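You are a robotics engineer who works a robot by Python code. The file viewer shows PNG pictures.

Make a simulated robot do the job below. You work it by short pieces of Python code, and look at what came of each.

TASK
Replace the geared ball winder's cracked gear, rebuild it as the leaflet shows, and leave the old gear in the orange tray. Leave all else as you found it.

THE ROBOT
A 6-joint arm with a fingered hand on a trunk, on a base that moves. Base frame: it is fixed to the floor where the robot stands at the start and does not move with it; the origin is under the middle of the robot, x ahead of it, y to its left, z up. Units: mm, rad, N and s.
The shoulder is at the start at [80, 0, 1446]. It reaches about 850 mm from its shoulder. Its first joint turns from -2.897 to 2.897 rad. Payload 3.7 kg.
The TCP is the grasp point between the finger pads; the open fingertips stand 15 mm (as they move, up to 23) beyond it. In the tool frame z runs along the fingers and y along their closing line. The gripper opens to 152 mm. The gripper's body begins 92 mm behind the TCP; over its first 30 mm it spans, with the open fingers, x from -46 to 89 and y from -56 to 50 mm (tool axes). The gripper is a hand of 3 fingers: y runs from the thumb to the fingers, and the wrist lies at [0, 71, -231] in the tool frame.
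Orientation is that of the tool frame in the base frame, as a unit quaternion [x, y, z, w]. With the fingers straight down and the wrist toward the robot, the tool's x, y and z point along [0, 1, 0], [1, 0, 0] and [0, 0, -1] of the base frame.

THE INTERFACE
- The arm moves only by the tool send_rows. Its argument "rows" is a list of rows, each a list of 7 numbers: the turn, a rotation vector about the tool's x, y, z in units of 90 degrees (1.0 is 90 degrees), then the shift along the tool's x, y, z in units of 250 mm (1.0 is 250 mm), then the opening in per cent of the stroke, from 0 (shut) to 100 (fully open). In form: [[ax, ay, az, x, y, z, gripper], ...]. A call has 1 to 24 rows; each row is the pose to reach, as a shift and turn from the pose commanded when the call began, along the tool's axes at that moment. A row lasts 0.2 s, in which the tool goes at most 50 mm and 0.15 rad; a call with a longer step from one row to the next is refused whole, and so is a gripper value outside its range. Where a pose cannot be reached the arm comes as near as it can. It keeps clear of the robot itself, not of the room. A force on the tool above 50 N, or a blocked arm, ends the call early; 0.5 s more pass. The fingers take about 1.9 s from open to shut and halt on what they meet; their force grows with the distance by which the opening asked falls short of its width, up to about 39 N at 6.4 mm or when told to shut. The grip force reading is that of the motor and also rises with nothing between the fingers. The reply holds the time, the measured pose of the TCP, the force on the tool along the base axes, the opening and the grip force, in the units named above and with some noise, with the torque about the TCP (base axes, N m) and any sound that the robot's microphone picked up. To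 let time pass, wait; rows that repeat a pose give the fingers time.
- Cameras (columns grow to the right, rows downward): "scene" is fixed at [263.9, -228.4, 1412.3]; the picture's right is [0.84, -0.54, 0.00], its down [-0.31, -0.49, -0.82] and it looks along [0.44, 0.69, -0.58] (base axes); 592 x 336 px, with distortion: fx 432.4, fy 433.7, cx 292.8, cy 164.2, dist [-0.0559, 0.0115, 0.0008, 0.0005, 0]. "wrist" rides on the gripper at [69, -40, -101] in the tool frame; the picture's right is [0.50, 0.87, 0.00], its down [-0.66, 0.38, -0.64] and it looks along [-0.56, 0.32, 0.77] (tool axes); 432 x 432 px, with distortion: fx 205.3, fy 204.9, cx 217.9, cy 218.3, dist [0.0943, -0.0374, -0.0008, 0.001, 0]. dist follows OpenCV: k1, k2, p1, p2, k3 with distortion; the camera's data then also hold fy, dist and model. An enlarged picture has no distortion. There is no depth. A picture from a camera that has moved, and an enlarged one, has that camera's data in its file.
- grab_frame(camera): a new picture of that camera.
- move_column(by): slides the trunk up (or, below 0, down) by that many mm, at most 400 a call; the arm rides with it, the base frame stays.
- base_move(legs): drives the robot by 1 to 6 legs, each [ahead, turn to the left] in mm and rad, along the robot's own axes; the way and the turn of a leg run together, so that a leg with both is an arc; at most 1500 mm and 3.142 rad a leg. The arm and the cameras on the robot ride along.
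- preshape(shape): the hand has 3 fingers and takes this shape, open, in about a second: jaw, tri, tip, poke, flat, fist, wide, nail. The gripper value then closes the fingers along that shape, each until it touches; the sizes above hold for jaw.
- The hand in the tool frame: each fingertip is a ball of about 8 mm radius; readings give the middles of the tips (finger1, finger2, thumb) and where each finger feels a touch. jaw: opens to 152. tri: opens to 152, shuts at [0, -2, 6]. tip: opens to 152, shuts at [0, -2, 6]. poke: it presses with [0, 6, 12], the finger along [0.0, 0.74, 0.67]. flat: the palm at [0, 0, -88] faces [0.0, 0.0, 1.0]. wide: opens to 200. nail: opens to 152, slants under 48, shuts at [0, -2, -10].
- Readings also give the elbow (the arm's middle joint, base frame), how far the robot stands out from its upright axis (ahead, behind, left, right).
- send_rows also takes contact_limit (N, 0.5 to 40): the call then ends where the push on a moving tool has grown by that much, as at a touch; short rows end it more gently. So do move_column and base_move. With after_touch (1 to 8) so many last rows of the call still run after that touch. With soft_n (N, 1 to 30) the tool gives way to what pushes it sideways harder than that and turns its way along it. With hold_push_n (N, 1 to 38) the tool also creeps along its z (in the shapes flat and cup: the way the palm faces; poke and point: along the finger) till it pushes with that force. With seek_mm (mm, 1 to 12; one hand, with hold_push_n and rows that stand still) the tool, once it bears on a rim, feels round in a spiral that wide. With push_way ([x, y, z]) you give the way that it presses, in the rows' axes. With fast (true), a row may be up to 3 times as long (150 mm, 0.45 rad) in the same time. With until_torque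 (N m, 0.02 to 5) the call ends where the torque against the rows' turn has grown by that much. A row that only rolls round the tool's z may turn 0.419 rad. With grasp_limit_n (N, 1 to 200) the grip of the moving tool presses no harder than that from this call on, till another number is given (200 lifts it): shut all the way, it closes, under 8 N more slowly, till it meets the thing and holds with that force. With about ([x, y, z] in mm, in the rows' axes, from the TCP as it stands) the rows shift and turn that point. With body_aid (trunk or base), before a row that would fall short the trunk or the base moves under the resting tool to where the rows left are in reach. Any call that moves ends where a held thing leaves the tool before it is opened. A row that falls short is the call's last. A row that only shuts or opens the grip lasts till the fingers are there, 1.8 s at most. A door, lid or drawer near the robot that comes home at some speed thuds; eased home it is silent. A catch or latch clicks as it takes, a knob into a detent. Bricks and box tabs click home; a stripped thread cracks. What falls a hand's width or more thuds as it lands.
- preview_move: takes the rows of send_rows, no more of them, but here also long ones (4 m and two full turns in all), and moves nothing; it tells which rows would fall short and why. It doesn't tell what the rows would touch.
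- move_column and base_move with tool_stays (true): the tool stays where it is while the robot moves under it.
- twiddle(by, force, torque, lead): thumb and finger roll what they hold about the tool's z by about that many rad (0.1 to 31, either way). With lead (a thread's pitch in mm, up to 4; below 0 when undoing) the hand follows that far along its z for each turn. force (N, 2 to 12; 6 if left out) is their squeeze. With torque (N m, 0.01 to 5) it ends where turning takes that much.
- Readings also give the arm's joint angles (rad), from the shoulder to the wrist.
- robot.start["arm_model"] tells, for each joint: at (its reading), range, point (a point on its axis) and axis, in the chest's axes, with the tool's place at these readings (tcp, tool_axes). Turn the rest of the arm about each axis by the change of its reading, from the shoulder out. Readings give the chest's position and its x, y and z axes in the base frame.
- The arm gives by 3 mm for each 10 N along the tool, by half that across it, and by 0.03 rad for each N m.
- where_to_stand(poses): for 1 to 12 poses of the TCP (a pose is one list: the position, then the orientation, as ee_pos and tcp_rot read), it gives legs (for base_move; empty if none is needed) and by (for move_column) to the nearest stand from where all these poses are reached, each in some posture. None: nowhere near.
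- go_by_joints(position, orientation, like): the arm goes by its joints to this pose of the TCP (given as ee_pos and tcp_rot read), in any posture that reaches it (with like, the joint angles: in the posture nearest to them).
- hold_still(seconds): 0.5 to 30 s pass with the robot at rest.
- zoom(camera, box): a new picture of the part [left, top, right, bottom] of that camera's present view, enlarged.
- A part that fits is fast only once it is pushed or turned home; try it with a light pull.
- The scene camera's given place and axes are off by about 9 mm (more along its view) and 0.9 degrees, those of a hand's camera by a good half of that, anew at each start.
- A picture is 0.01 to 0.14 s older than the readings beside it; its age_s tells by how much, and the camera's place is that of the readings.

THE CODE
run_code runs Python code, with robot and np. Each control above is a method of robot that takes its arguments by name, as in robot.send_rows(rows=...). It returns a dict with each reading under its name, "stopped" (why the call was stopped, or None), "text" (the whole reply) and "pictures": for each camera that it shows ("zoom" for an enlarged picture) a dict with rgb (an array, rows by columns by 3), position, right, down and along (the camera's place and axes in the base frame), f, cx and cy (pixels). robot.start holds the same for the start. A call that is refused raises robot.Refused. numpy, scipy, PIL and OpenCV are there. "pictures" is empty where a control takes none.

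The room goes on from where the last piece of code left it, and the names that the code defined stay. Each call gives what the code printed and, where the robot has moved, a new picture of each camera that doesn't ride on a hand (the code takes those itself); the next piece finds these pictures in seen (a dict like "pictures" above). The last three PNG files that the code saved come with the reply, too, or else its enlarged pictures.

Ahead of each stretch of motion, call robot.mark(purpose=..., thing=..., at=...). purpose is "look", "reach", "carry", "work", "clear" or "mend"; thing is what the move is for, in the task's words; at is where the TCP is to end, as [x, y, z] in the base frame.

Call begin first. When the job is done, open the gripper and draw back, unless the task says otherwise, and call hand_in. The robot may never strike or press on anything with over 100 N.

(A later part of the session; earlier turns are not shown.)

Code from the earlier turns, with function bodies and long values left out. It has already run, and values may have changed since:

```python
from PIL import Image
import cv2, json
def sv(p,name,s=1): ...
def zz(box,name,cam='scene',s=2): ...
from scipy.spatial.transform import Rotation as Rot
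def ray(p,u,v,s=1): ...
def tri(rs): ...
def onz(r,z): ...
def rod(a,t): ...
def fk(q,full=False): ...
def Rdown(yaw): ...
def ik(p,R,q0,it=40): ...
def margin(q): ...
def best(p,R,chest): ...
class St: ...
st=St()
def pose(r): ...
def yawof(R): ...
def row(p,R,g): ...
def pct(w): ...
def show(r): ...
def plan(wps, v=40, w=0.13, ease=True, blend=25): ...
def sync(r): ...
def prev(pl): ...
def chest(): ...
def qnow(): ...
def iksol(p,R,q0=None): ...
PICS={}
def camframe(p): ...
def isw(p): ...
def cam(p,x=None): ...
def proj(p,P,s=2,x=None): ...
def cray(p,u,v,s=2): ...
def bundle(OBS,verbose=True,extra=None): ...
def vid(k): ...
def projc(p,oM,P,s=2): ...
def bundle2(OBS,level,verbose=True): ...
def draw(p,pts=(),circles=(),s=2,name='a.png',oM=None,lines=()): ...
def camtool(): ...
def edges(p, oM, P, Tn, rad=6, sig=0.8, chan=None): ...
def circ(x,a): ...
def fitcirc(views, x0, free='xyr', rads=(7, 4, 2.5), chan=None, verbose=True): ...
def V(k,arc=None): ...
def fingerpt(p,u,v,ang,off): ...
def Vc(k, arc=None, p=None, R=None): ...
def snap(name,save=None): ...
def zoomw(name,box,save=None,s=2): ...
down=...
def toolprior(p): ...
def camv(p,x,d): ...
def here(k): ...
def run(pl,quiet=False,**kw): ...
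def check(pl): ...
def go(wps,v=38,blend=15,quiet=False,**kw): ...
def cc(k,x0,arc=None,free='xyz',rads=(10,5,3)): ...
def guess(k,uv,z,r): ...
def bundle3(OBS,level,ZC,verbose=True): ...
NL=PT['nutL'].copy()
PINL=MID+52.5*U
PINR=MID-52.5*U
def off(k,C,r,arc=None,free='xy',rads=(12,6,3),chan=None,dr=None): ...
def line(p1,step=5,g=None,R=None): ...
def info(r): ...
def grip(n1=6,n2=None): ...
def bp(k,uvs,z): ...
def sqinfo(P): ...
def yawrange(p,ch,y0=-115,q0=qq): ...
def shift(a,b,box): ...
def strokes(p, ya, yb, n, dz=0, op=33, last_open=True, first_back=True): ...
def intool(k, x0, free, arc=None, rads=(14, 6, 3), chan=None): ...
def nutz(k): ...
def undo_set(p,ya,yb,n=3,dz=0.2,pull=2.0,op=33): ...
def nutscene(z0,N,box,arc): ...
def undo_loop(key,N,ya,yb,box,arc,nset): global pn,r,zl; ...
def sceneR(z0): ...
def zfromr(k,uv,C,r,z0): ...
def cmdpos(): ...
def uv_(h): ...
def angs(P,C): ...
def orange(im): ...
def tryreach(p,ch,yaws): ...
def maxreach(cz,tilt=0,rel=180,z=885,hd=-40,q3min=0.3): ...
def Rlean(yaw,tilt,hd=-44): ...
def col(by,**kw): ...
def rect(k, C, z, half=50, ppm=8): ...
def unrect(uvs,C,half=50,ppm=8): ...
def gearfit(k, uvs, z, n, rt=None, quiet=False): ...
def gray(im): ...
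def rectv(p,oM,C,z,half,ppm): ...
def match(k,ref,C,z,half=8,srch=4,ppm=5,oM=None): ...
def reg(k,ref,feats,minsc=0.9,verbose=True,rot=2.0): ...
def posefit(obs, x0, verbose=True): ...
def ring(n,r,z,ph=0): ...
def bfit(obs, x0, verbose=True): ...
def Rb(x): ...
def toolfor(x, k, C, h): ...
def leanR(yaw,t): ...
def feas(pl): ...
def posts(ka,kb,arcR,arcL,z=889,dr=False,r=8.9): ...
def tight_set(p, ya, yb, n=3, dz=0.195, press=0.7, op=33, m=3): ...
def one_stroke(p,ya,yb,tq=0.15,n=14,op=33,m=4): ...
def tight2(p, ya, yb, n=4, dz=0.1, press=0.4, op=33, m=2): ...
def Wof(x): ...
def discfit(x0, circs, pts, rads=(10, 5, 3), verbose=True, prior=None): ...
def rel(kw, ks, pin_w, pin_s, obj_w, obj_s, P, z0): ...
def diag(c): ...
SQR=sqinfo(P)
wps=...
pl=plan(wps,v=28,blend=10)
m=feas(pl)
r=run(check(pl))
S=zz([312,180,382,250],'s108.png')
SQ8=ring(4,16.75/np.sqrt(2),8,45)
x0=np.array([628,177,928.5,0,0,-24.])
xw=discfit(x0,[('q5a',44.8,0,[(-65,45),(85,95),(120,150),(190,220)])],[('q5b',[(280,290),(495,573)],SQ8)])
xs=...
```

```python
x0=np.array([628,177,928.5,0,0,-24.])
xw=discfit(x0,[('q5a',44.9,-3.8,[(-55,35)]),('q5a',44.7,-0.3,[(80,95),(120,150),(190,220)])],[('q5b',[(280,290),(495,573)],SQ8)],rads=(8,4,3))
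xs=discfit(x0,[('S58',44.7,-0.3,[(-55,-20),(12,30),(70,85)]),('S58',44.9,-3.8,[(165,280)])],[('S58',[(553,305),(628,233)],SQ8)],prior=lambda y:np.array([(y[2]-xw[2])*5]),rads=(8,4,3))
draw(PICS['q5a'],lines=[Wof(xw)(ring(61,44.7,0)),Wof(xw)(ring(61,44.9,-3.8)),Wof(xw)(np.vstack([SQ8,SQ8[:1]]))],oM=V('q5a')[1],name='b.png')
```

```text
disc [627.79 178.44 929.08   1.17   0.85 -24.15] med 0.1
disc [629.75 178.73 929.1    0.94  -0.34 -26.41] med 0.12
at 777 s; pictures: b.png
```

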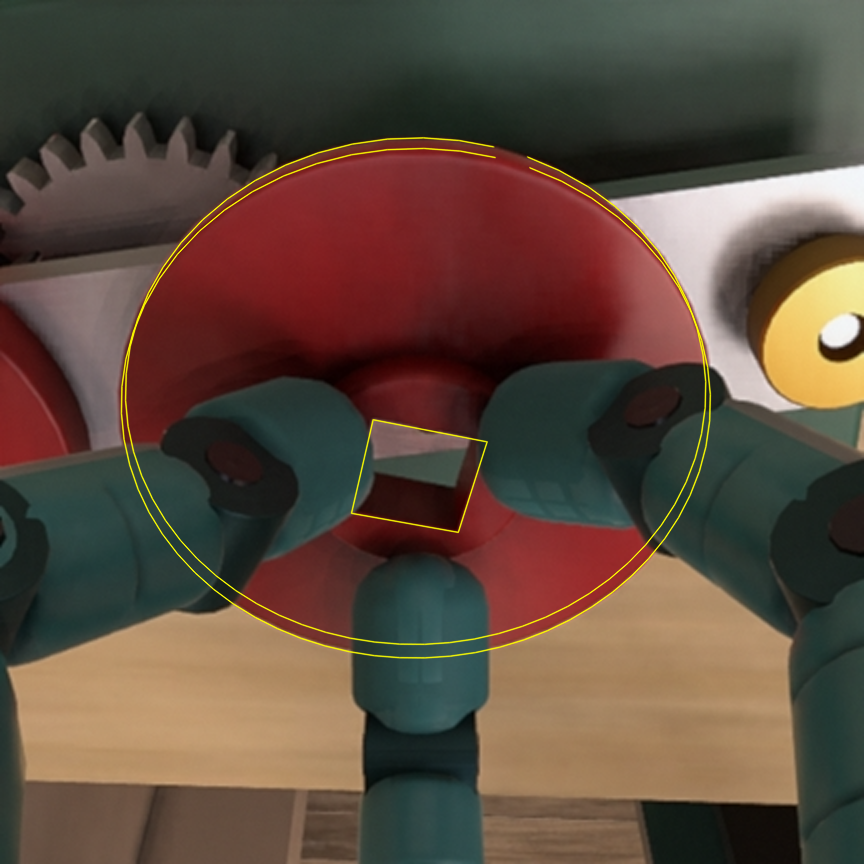

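```python
R1=Rot.from_rotvec([np.radians(-1.0),0,0]).as_matrix()@Rdown(-129.8)
p=st.p+[-0.2,-1.8,-12.3]
r=run(line(p,step=4.2,R=R1),contact_limit=3); info(r)
zoomw('q6b',[185,165,255,235],'q6b.png'); print(here('q6b')[0])
S=zz([327,195,367,235],'s109.png'); PICS['S59']=S
```

```text
t 778.2 p [628.9 173.8 940. ] yaw -130.4 tilt [-0.14 -1.05] F [0.4, -0.4, 0.1] T [0.02, -0.01, -0.02] w 24.4 gf 14.2 stop: None
tips [[16.1, 9.1, 5.0], [-16.1, 9.0, 5.2], [-0.3, -16.8, 3.3]] touch [[14.6, 7.8, 13.8], [-14.2, 7.8, 14.3], [-0.4, -17.0, 14.1]] meanF None 
[628.74 174.38 938.96]
at 778 s; pictures: scene, q6b.png, s109.png
```

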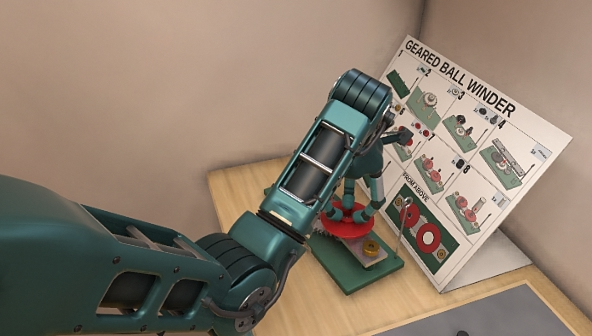

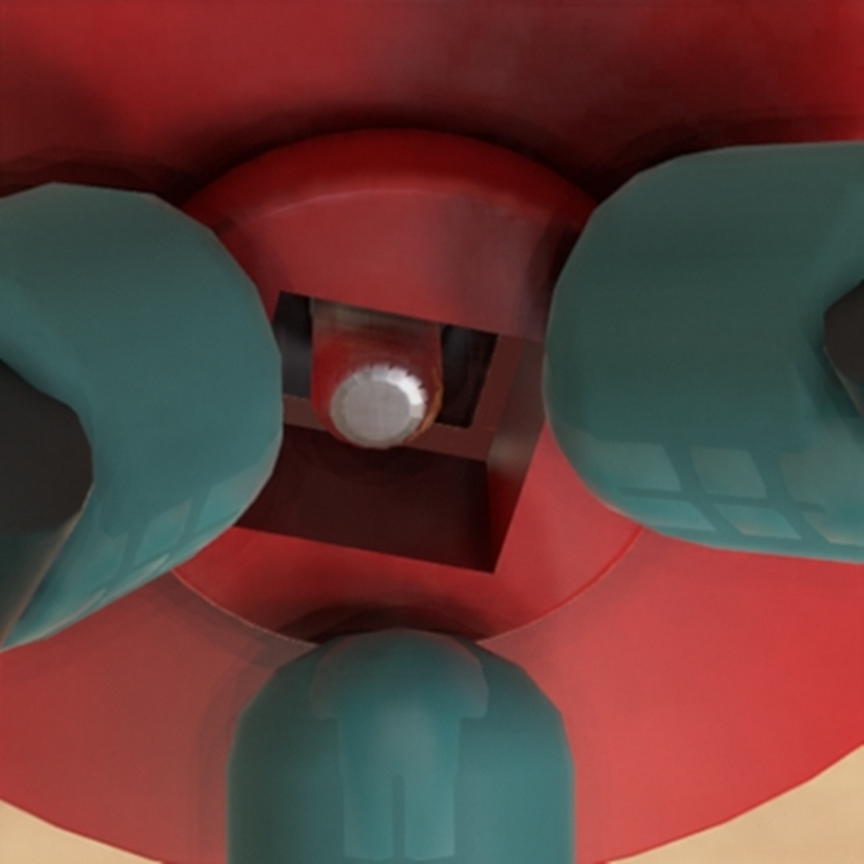

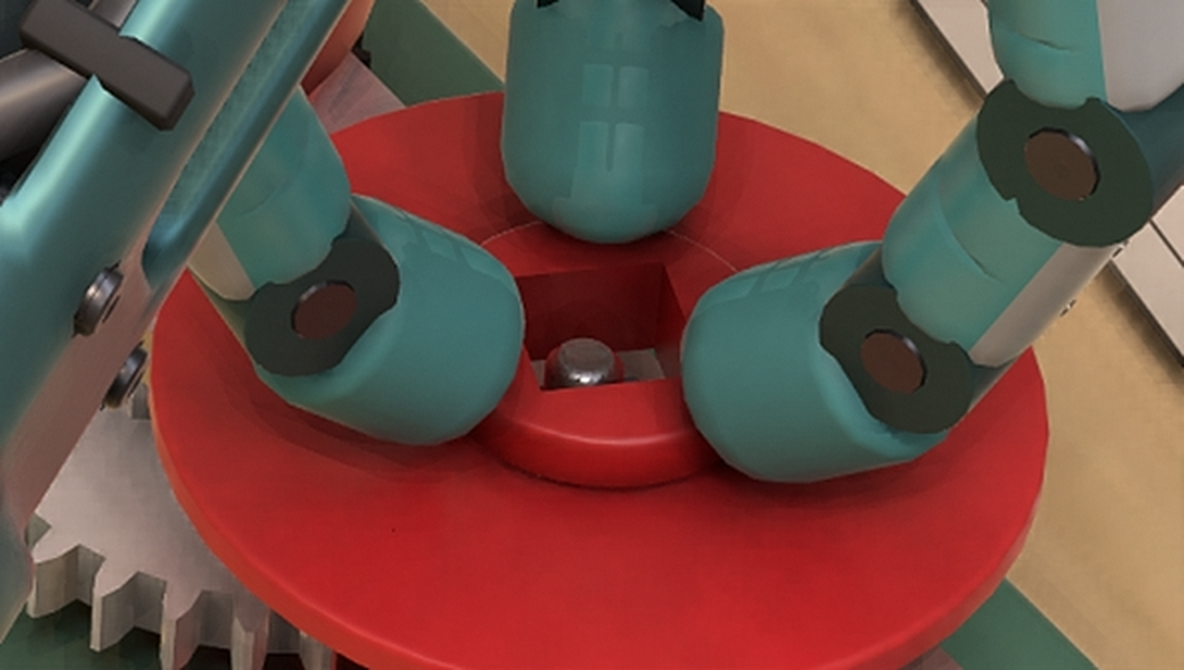

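```python
def midpx(k,uvs,z): return projc(PICS[k],V(k)[1],bp(k,uvs,z).mean(0),2)
o=rel('q6b','S59',(377,408),(585,355),midpx('q6b',[(280,291),(495,573)],925),midpx('S59',[(541,390),(664,263)],925),np.r_[PINR[:2],920.3],925)
print('pin top',bp('S57',[(584,271)],920.3),'square',SQR[0])
for k,uv in (('q6b',[(280,291),(495,573)]),('S59',[(541,390),(664,263)])):
    P=bp(k,uv,920.3+o[2]); d=P[1]-P[0]; print(k,np.linalg.norm(d)/np.sqrt(2),(np.degrees(np.arctan2(d[1],d[0]))-45+45)%90-45)
```

```text
offset [ 0.84 -1.13  4.52] res [0.19]
pin top [[628.51 176.33 920.3 ]] square [628.49 175.18 910.  ]
q6b 16.81062281437433 -23.695914116157866
S59 16.613974770912925 -24.770372323919325
at 778 s; pictures: none, as the robot has not moved
```

```python
xy=st.p[:2]+[-0.6,0.9]; z0=st.p[2]
pl=[(np.r_[xy,z0-d],st.R,0) for d in (0.7,2,3.5,5.5,8,10.5,13,15,16.5)]
r=run(pl,contact_limit=3.5); info(r); print(st.p)
zoomw('q7b',[185,165,255,235],'q7b.png'); print(here('q7b')[0])
S=zz([322,200,382,260],'s110.png'); PICS['S60']=S
```

```text
t 781.0 p [627.4 174.9 924.1] yaw -130.4 tilt [-0.21 -0.9 ] F [0.0, 0.1, 0.1] T [0.0, -0.01, 0.01] w 24.5 gf 14.1 stop: stopped in row 9: the force on the tool changed by as much as was asked; the commanded pose now lies on the row's line, as far along as the tool got
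tips [[16.1, 9.1, 5.0], [-16.1, 9.0, 5.2], [-0.3, -16.8, 3.3]] touch [[14.4, 9.1, 13.7], [-13.5, 8.0, 14.7], [-0.4, -17.4, 13.7]] meanF None 
[628.31 175.45 924.2 ]
[627.46 175.02 923.85]
at 781 s; pictures: scene, q7b.png, s110.png
```

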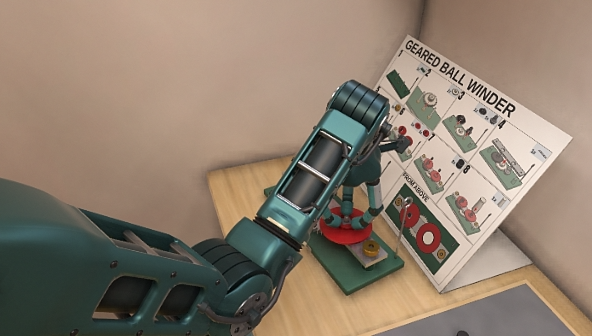

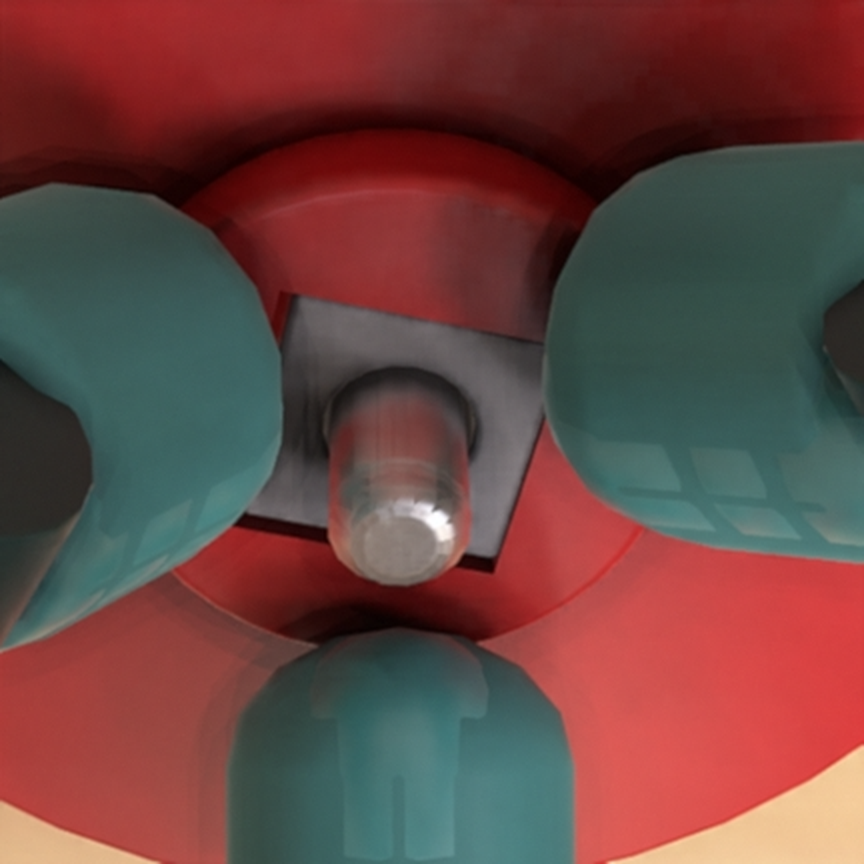

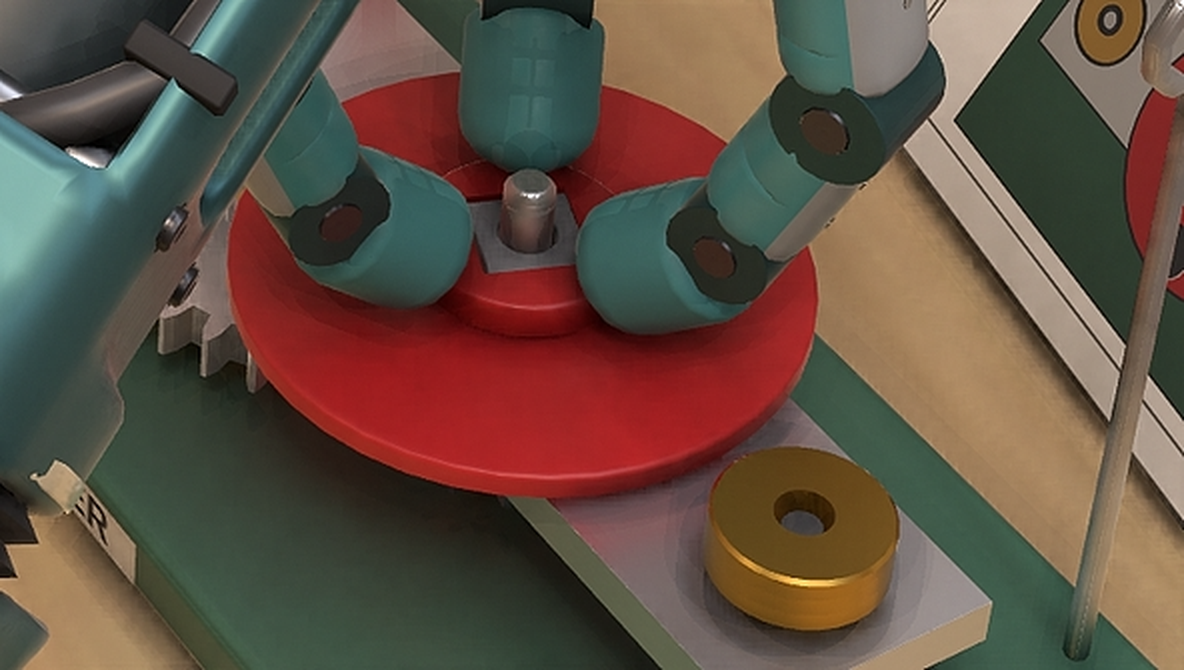

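```python
CAP1=np.array([600.7,-50.8])
robot.mark(purpose='clear',thing='platter',at=[*PINR[:2],948])
r=run([(st.p+[0,0,0.3],st.R,pct(42))],quiet=True)
r=go([(np.r_[st.p[:2],950],-130,None)],v=22,quiet=True)
snap('k0','k0.png')
robot.mark(purpose='reach',thing='black cap',at=[*CAP1,874.5])
wps=[([586,130,953],-132,pct(36)),([584,20,935],-135,pct(28)),(np.r_[CAP1,908],-136,pct(24)),(np.r_[CAP1,892],-136,pct(24))]
pl=plan(wps,v=32,blend=8); m=feas(pl); print(len(pl),m); assert min(m)>0.03
r=run(check(pl)); info(r)
zoomw('k1a',[185,155,255,225],'k1a.png'); print(here('k1a')[0])
d=off('k1a',[*CAP1,869],7.5,rads=(20,8,3),dr='a.png')
S=zz([285,160,385,260],'s111.png'); PICS['S61']=S
```

```text
10 [0.32, 0.29, 0.25, 0.24, 0.23, 0.22, 0.23, 0.25, 0.28, 0.32]
t 785.8 p [599.9 -52.6 892.4] yaw -136.1 tilt [-0.11  0.04] F [0.2, 0.1, 0.4] T [0.0, 0.0, 0.0] w 25.0 gf 0.0 stop: None
tips [[16.5, 9.7, 6.8], [-16.5, 10.2, 6.8], [-0.2, -19.9, 5.6]] touch None meanF None 
[599.41 -52.04 892.06]
circle [600.23 -51.4  869.     7.5 ] n 78 med 0.44
tool [599.41 -52.04 892.06] offset [0.82 0.64]
at 786 s; pictures: scene, k1a.png, a.png, s111.png
```

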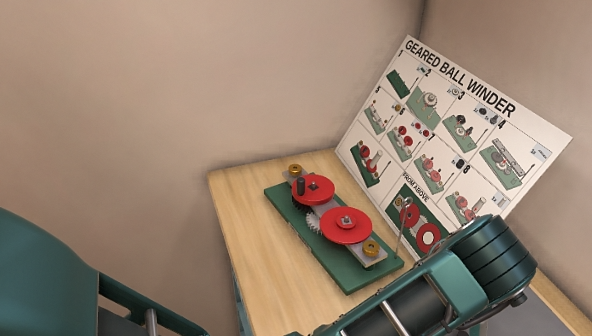

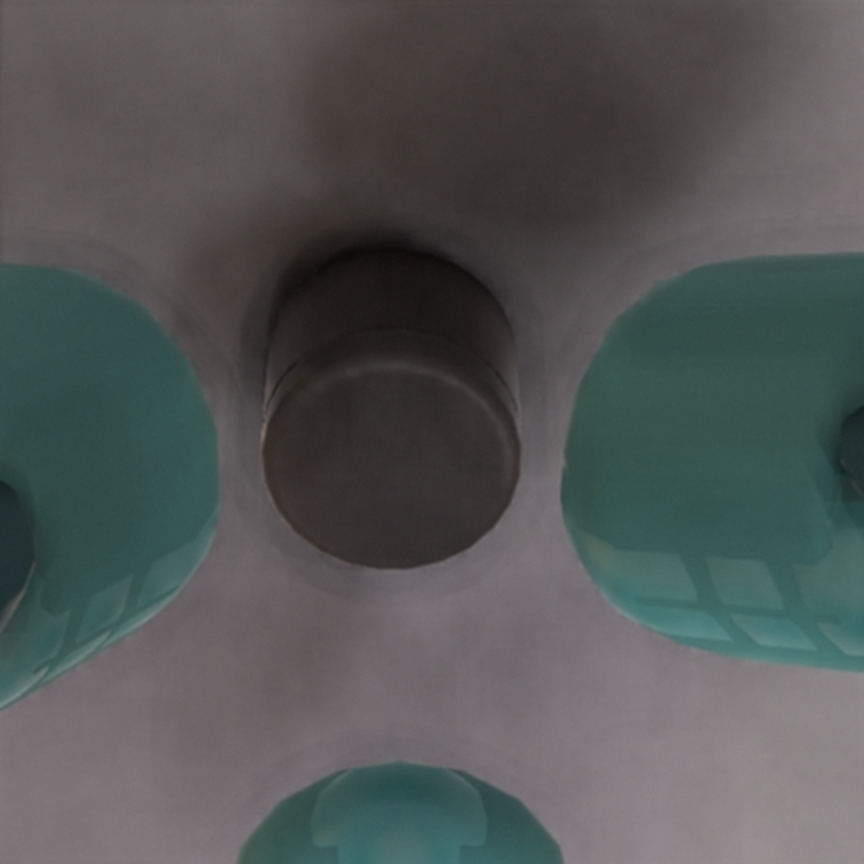

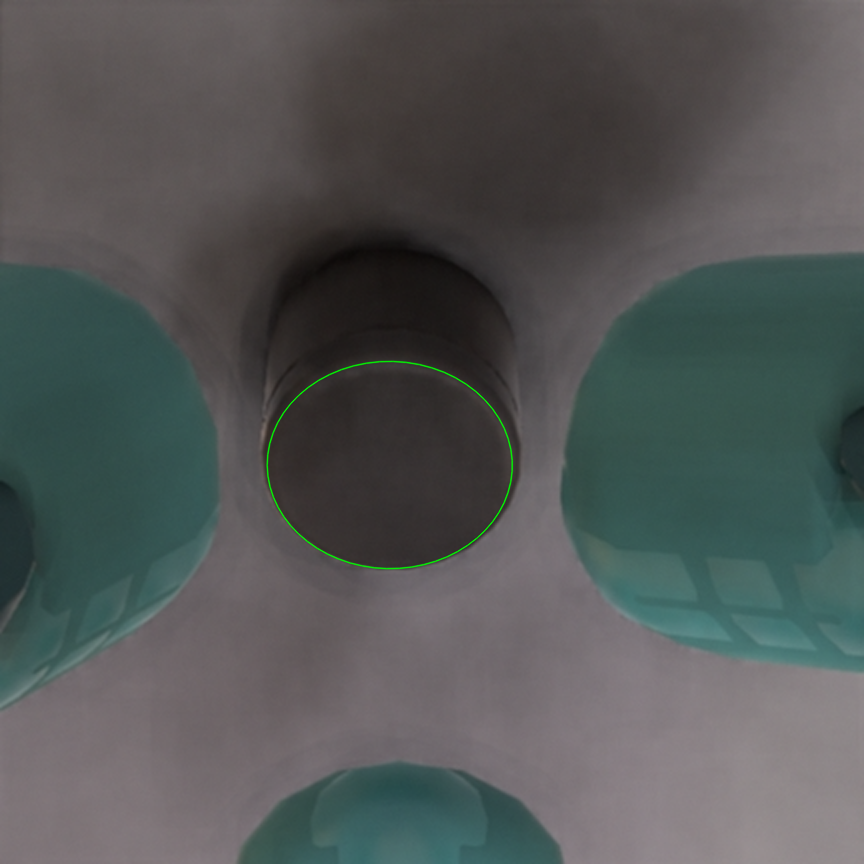

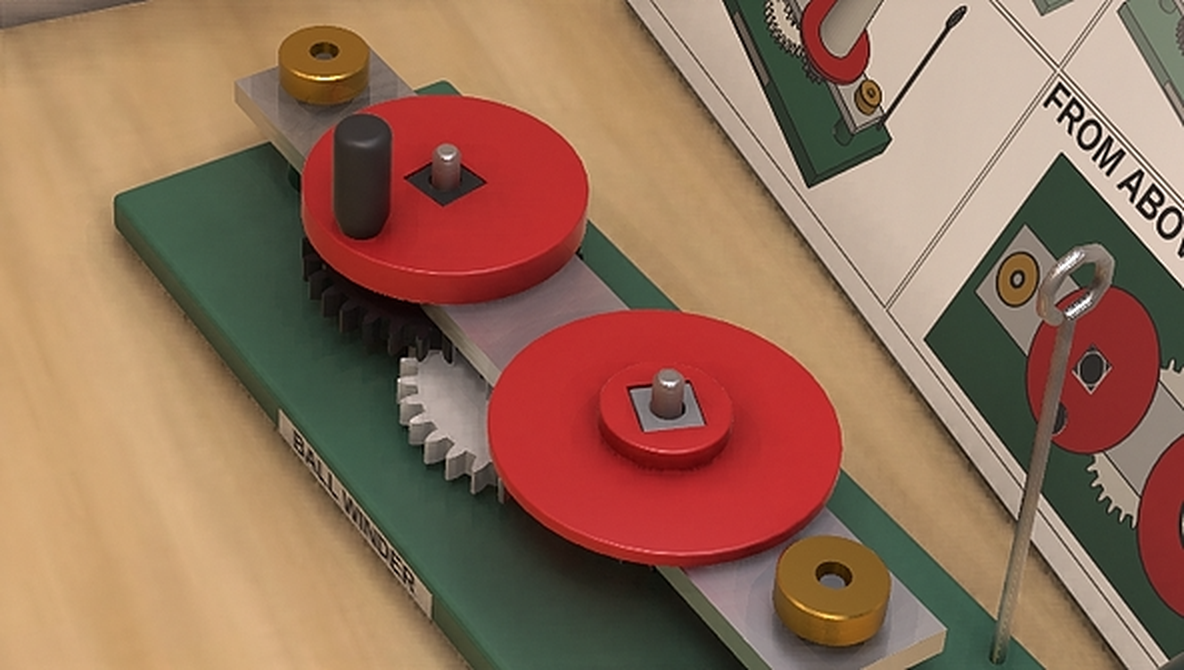

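```python
xy=st.p[:2]+[0.7,0.7]
r=run(line(np.r_[xy,880],step=6),quiet=True)
r=down(873.0,step=2.4,limit=2.5); info(r); print(st.p)
r=run([(st.p,st.R,0)]*2,grasp_limit_n=6); info(r)
r=run([(st.p,st.R,0)]*2,grasp_limit_n=16); info(r)
zoomw('k2a',[185,165,255,235],'k2a.png'); print(here('k2a')[0])
```

```text
t 787.6 p [600.5 -50.1 873.5] yaw -136.1 tilt [-0.11  0.04] F [0.2, -0.4, -0.1] T [0.0, -0.02, 0.04] w 25.0 gf 0.1 stop: None
tips [[16.5, 9.7, 6.8], [-16.5, 10.2, 6.8], [-0.2, -19.9, 5.6]] touch [None, None, [2.0, -22.1, 15.5]] meanF None 
[601.4 -50.1 873. ]
t 788.7 p [600.6 -50.  873.4] yaw -136.1 tilt [-0.11  0.04] F [0.1, -0.1, 0.6] T [0.01, -0.02, 0.01] w 13.2 gf 5.5 stop: None
tips [[11.9, 8.0, 6.5], [-11.3, 7.0, 5.4], [0.6, -13.8, 6.2]] touch [[7.9, 3.0, 5.0], [-6.6, 3.5, 4.4], [0.1, -8.8, 4.4]] meanF [-0.04, 0.29, 0.87] 
t 789.3 p [600.5 -50.1 873.2] yaw -136.1 tilt [-0.11  0.04] F [0.1, -0.5, 0.6] T [0.0, 0.05, 0.01] w 14.1 gf 15.5 stop: None
tips [[10.7, 5.6, 5.0], [-10.4, 6.5, 4.9], [-0.4, -13.9, 5.0]] touch [[6.7, 2.4, 4.6], [-6.0, 2.5, 3.9], [-0.5, -9.4, 4.4]] meanF [0.02, 0.16, 0.41] 
[599.95 -49.47 873.24]
at 789 s; pictures: scene, k2a.png
```

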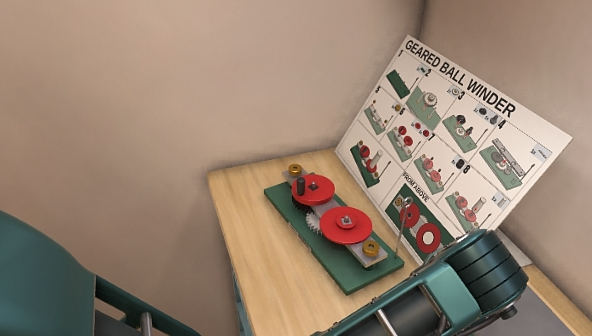

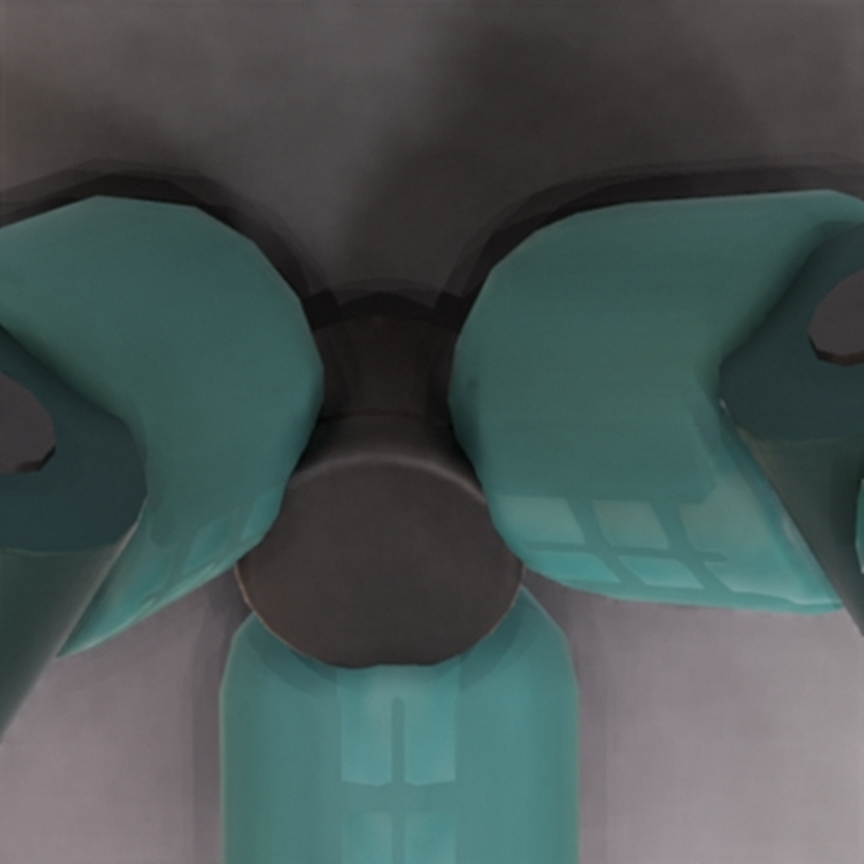

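```python
robot.mark(purpose='carry',thing='black cap',at=[*PINL[:2],928])
wps=[([598,-45,915],-134,None),([586,100,965],-115,None),([620,250,974],-80,None),(np.r_[PINL[:2],972],-72,None),(np.r_[PINL[:2],944],-72,None)]
pl=plan(wps,v=34,blend=8); m=feas(pl); print(len(pl),m,[ (p.round(),round(yawof(R))) for p,R,_ in pl[-5:]]); assert min(m)>0.03
r=run(check(pl)); info(r)
zoomw('k3a',[175,140,265,230],'k3a.png'); snap('k3','k3.png'); print(here('k3')[0])
S=zz([292,152,337,197],'s112.png'); PICS['S62']=S
```

```text
14 [0.32, 0.23, 0.2, 0.17, 0.14, 0.12, 0.11, 0.11, 0.11, 0.12, 0.13, 0.16, 0.21, 0.25] [(array([610., 204., 971.]), -91), (array([617., 235., 973.]), -84), (array([626., 264., 973.]), -76), (array([633., 281., 960.]), -72), (array([633., 281., 944.]), -72)]
t 792.6 p [633.5 279.7 942.3] yaw -72.2 tilt [ 0.13 -0.1 ] F [0.5, -0.4, -0.5] T [0.03, 0.0, 0.0] w 13.7 gf 15.6 stop: None
tips [[10.7, 5.6, 5.0], [-10.4, 6.5, 4.9], [-0.4, -13.9, 5.0]] touch [[8.0, 3.4, 4.5], [-6.7, 2.2, 4.5], [0.4, -8.7, 4.5]] meanF None 
[633.92 280.67 942.13]
at 793 s; pictures: scene, k3a.png, k3.png, s112.png
```

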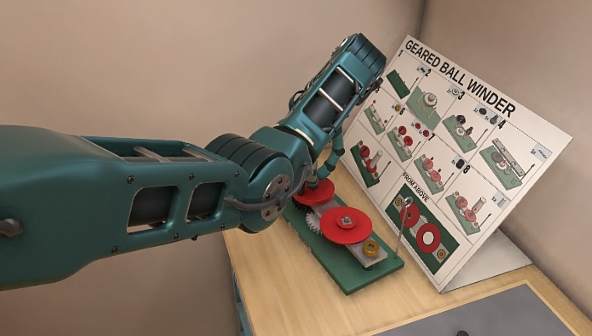

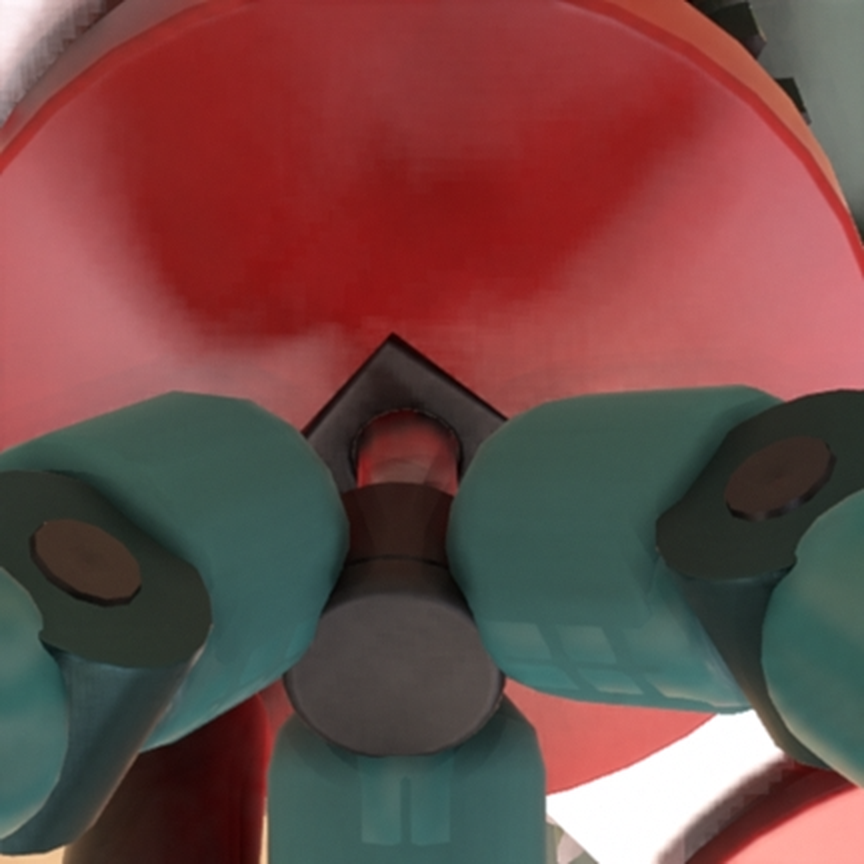

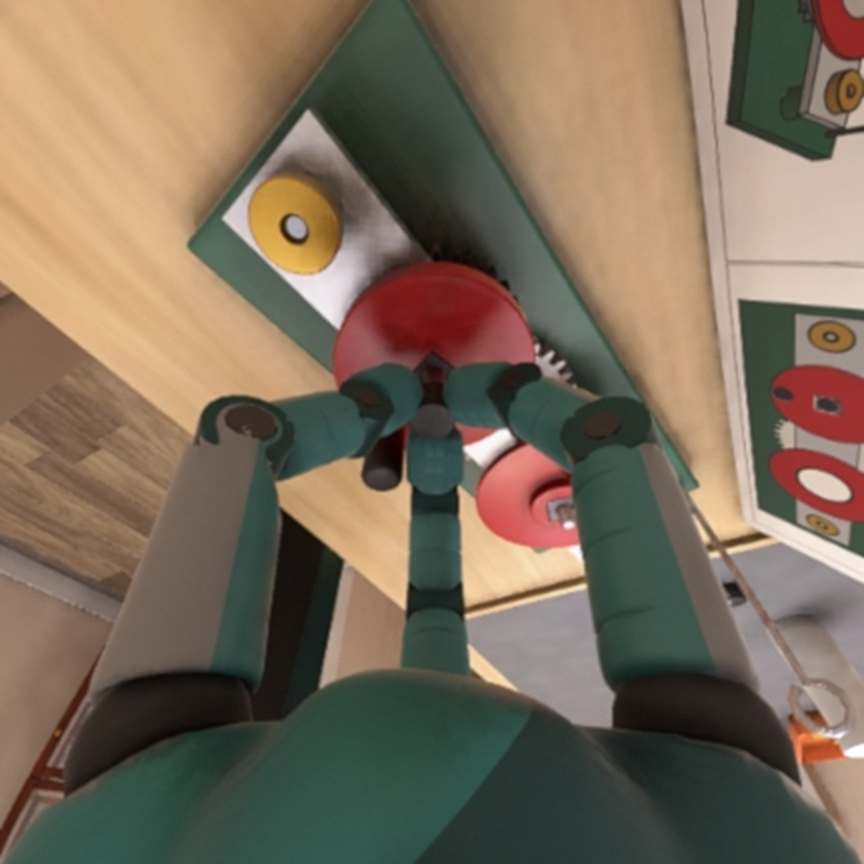

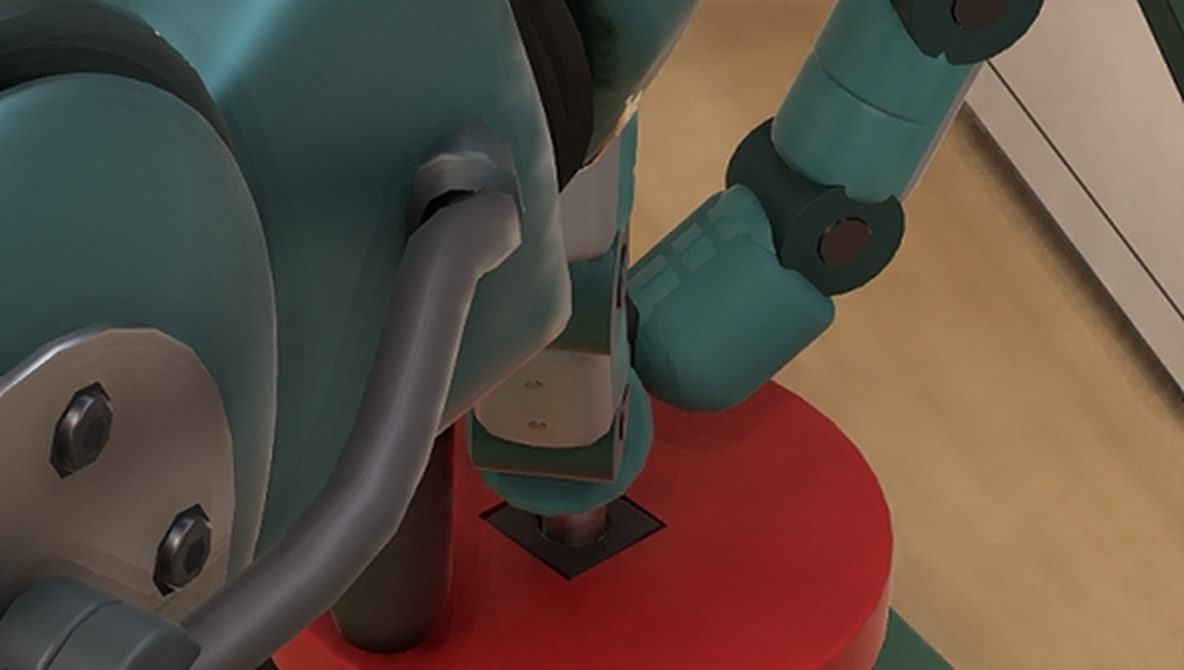

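```python
t=here('k3a')[0]; print(t)
for dz in (-1,0,1):
    nl=fitcirc([V('k3')],[*NL[:2],911.2-dz,4.35],'xy',rads=(4,2),verbose=False)
    pr=bp('k3',[(568,521)],920.3-dz)[0]
    bo=fitcirc([V('k3a',[(-35,130)])],[*bp('k3a',[(407,456)],910-dz)[0],4.4],'xy',rads=(4,2),verbose=False)
    print(dz,'nut',(nl[:2]-NL[:2]).round(2),'pinR',(pr[:2]-PINR[:2]).round(2),'bore',(bo[:2]-PINL[:2]).round(2))
for h in (3.5,4.2,5):
    ct=fitcirc([V('k3a',[(150,306)])],[*t[:2],t[2]-h-0.5,7.75],'xyr',rads=(12,5,3),verbose=False)
    print(h,'cap top',(ct[:2]-PINL[:2]).round(2),'r',ct[3].round(2),'rel tool',(ct[:2]-t[:2]).round(2))
print(fitcirc([V('k1a',[(80,260)])],[600.2,-51.4,868.5,7.75],'xyr',rads=(8,4,2)))
cb=bp('k3a',[(398,482)],t[2]-17.4)[0]; print('bottom edge',(cb[:2]-7.75*uv_(48)[:2]-PINL[:2]).round(2))
draw(PICS['k3a'],circles=[(bo[:3],4.4),(ct[:3],ct[3])],oM=V('k3a')[1])
```

```text
[633.92 280.67 942.13]
-1 nut [ 0.87 -0.46] pinR [2.14 4.84] bore [ 0.89 -0.16]
0 nut [ 0.22 -0.23] pinR [1.67 3.59] bore [ 0.52 -0.6 ]
1 nut [0.25 1.29] pinR [1.2  2.33] bore [ 0.15 -1.04]
3.5 cap top [-0.92 -0.64] r 7.79 rel tool [-1.47 -0.38]
4.2 cap top [-1.25 -0.98] r 7.89 rel tool [-1.79 -0.72]
5 cap top [-1.68 -1.46] r 7.92 rel tool [-2.23 -1.19]
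circle [600.15 -51.54 868.5    7.84] n 45 med 0.11
[600.15 -51.54 868.5    7.84]
Traceback (most recent call last):
  File "code208", line 11, in <module>
    cb=bp('k3a',[(398,482)],t[2]-17.4)[0]; print('bottom edge',(cb[:2]-7.75*uv_(48)[:2]-PINL[:2]).round(2))
                                                                       ~~~~^~~~~~~~~~~~
TypeError: can't multiply sequence by non-int of type 'float'
at 793 s; pictures: none, as the robot has not moved
```

```python
xy=st.p[:2]+[0.8,-0.7]
pl=[(np.r_[xy,z],st.R,0) for z in (942.5,940.5,938.5,936.5,934.5,932.5,930.5,928.5,927)]
r=run(pl,contact_limit=4); info(r); print(st.p, r['text'][-300:])
zoomw('k4a',[175,140,265,230],'k4a.png'); print(here('k4a')[0])
S=zz([292,160,337,205],'s113.png'); PICS['S63']=S
```

```text
t 794.9 p [633.7 279.2 926.8] yaw -72.2 tilt [ 0.26 -0.19] F [-0.8, -2.4, 1.6] T [-0.05, 0.03, -0.01] w 13.7 gf 15.8 stop: None
tips [[10.7, 5.6, 5.0], [-10.4, 6.5, 4.9], [-0.4, -13.9, 5.0]] touch [[7.1, 3.1, 4.4], [-5.8, 1.8, 3.8], [0.2, -9.5, 3.8]] meanF None 
[634.18 280.23 927.  ] allow a turn about the tool's z of: [1.222, -0.524]
trunk travel left (down, up): [-670.0, 170.0]
robot x, y, heading: [67.6, 0.5, 0.001]
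stands out: [643.0, 268.0, 364.0, 304.0]
chest position: [70.1, -0.5, 1309.5]
chest axes: [[1.0, -0.0001, 0.0003], [0.0001, 1.0, 0.0004], [-0.0003, -0.0004, 1.0]]
[633.97 279.98 926.89]
at 795 s; pictures: scene, k4a.png, s113.png
```

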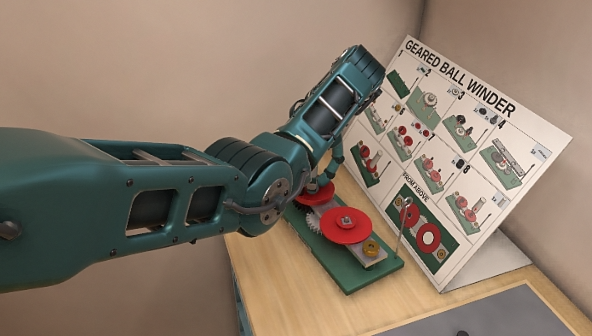

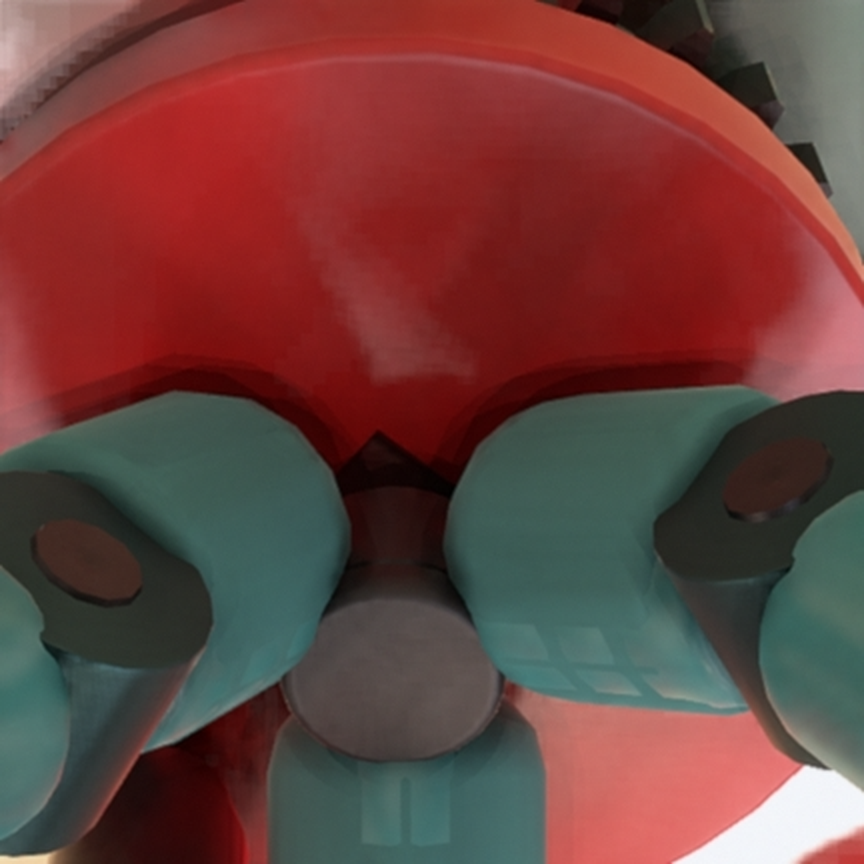

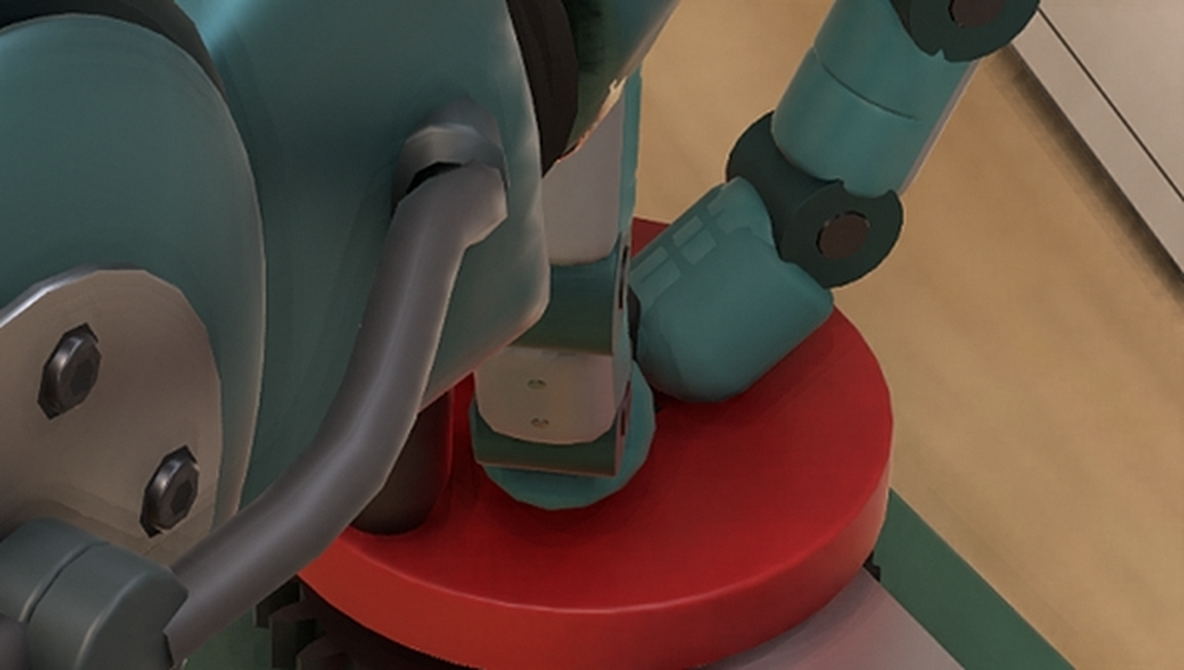

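```python
robot.mark(purpose='work',thing='black cap',at=[*PINL[:2],926])
def extra(r): 
    print([l for l in r['text'].split('\n') if not any(l.startswith(k) for k in ('time','ee_pos','tcp_rot','wrist_force','ft_t','grip','shape','fingertips','touch','joint','elbow','trunk','robot x','stands','chest'))])
xy=st.p[:2]+[0,-0.5]; z0=st.p[2]
pl=[(np.r_[xy,z0-d],st.R,0) for d in (0.8,1.6,2.4,3.2,4.0,4.0,4.0)]
r=run(pl,grasp_limit_n=22); info(r); extra(r); print(st.p)
zoomw('k5a',[175,140,265,230],'k5a.png'); print(here('k5a')[0])
```

```text
t 796.8 p [634.6 279.7 925.1] yaw -72.1 tilt [ 0.36 -0.06] F [-1.0, -1.2, 4.9] T [0.03, 0.04, 0.0] w 13.8 gf 22.7 stop: None
tips [[10.7, 5.6, 5.0], [-10.4, 6.5, 4.9], [-0.7, -13.1, 5.3]] touch [[6.7, 2.5, 4.3], [-6.1, 3.1, 3.6], [-0.5, -10.1, 6.0]] meanF [-0.88, -1.38, 5.62] 
['mean force: [-0.88, -1.38, 5.62]']
[634.18 279.73 923.  ]
[634.27 279.58 925.82]
at 797 s; pictures: scene, k5a.png
```

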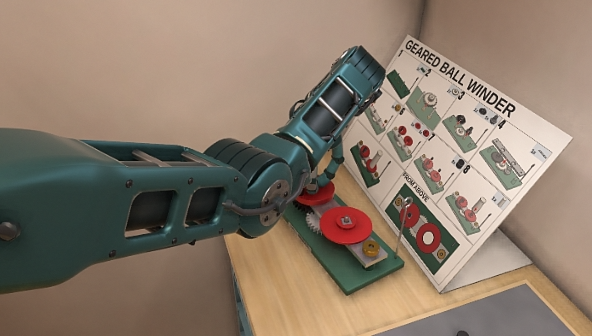

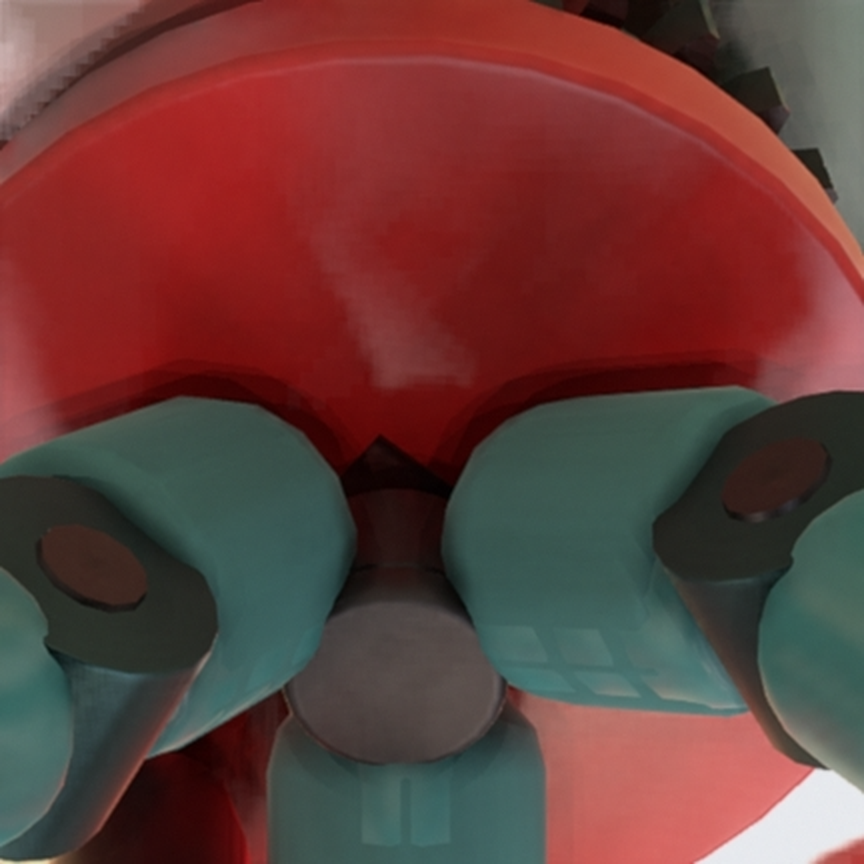

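```python
for k in ('v16a','v17a','v18a'): print(k,here(k)[0],yawof(here(k)[1]),PICS[k]['f'],PICS[k]['cx'],PICS[k]['cy'])
print(PICS['k5a']['f'])
Image.fromarray(np.hstack([cv2.resize(PICS[k]['rgb'],(600,600)) for k in ('v17a','v18a')])).save('a.png')
def caph(k,arcw,arcc):
    w=fitcirc([V(k,arcw)],[*PINL[:2],909.9,39.7],'xy',rads=(12,5,3),verbose=False)
    c=fitcirc([V(k,arcc)],[w[0],w[1],923.3,7.84],'z',rads=(14,5,3),verbose=False)
    print(k,w.round(2),c.round(2)); return w,c
w,c=caph('k5a',[(-10,110)],[(170,290)]); draw(PICS['k5a'],circles=[(w[:3],w[3]),(c[:3],c[3])],oM=V('k5a')[1],name='b.png')
```

```text
v16a [632.96 280.91 948.92] -70.03204156319659 641.4 209.8 301.7
v17a [634.01 281.29 926.95] -70.04325794207156 890.4 207.2 251.2
v18a [635.11 280.73 947.29] -69.99867918839755 641.4 209.8 301.7
989.7
k5a [633.71 280.61 909.9   39.7 ] [633.71 280.61 924.55   7.84]
at 797 s; pictures: a.png, b.png
```

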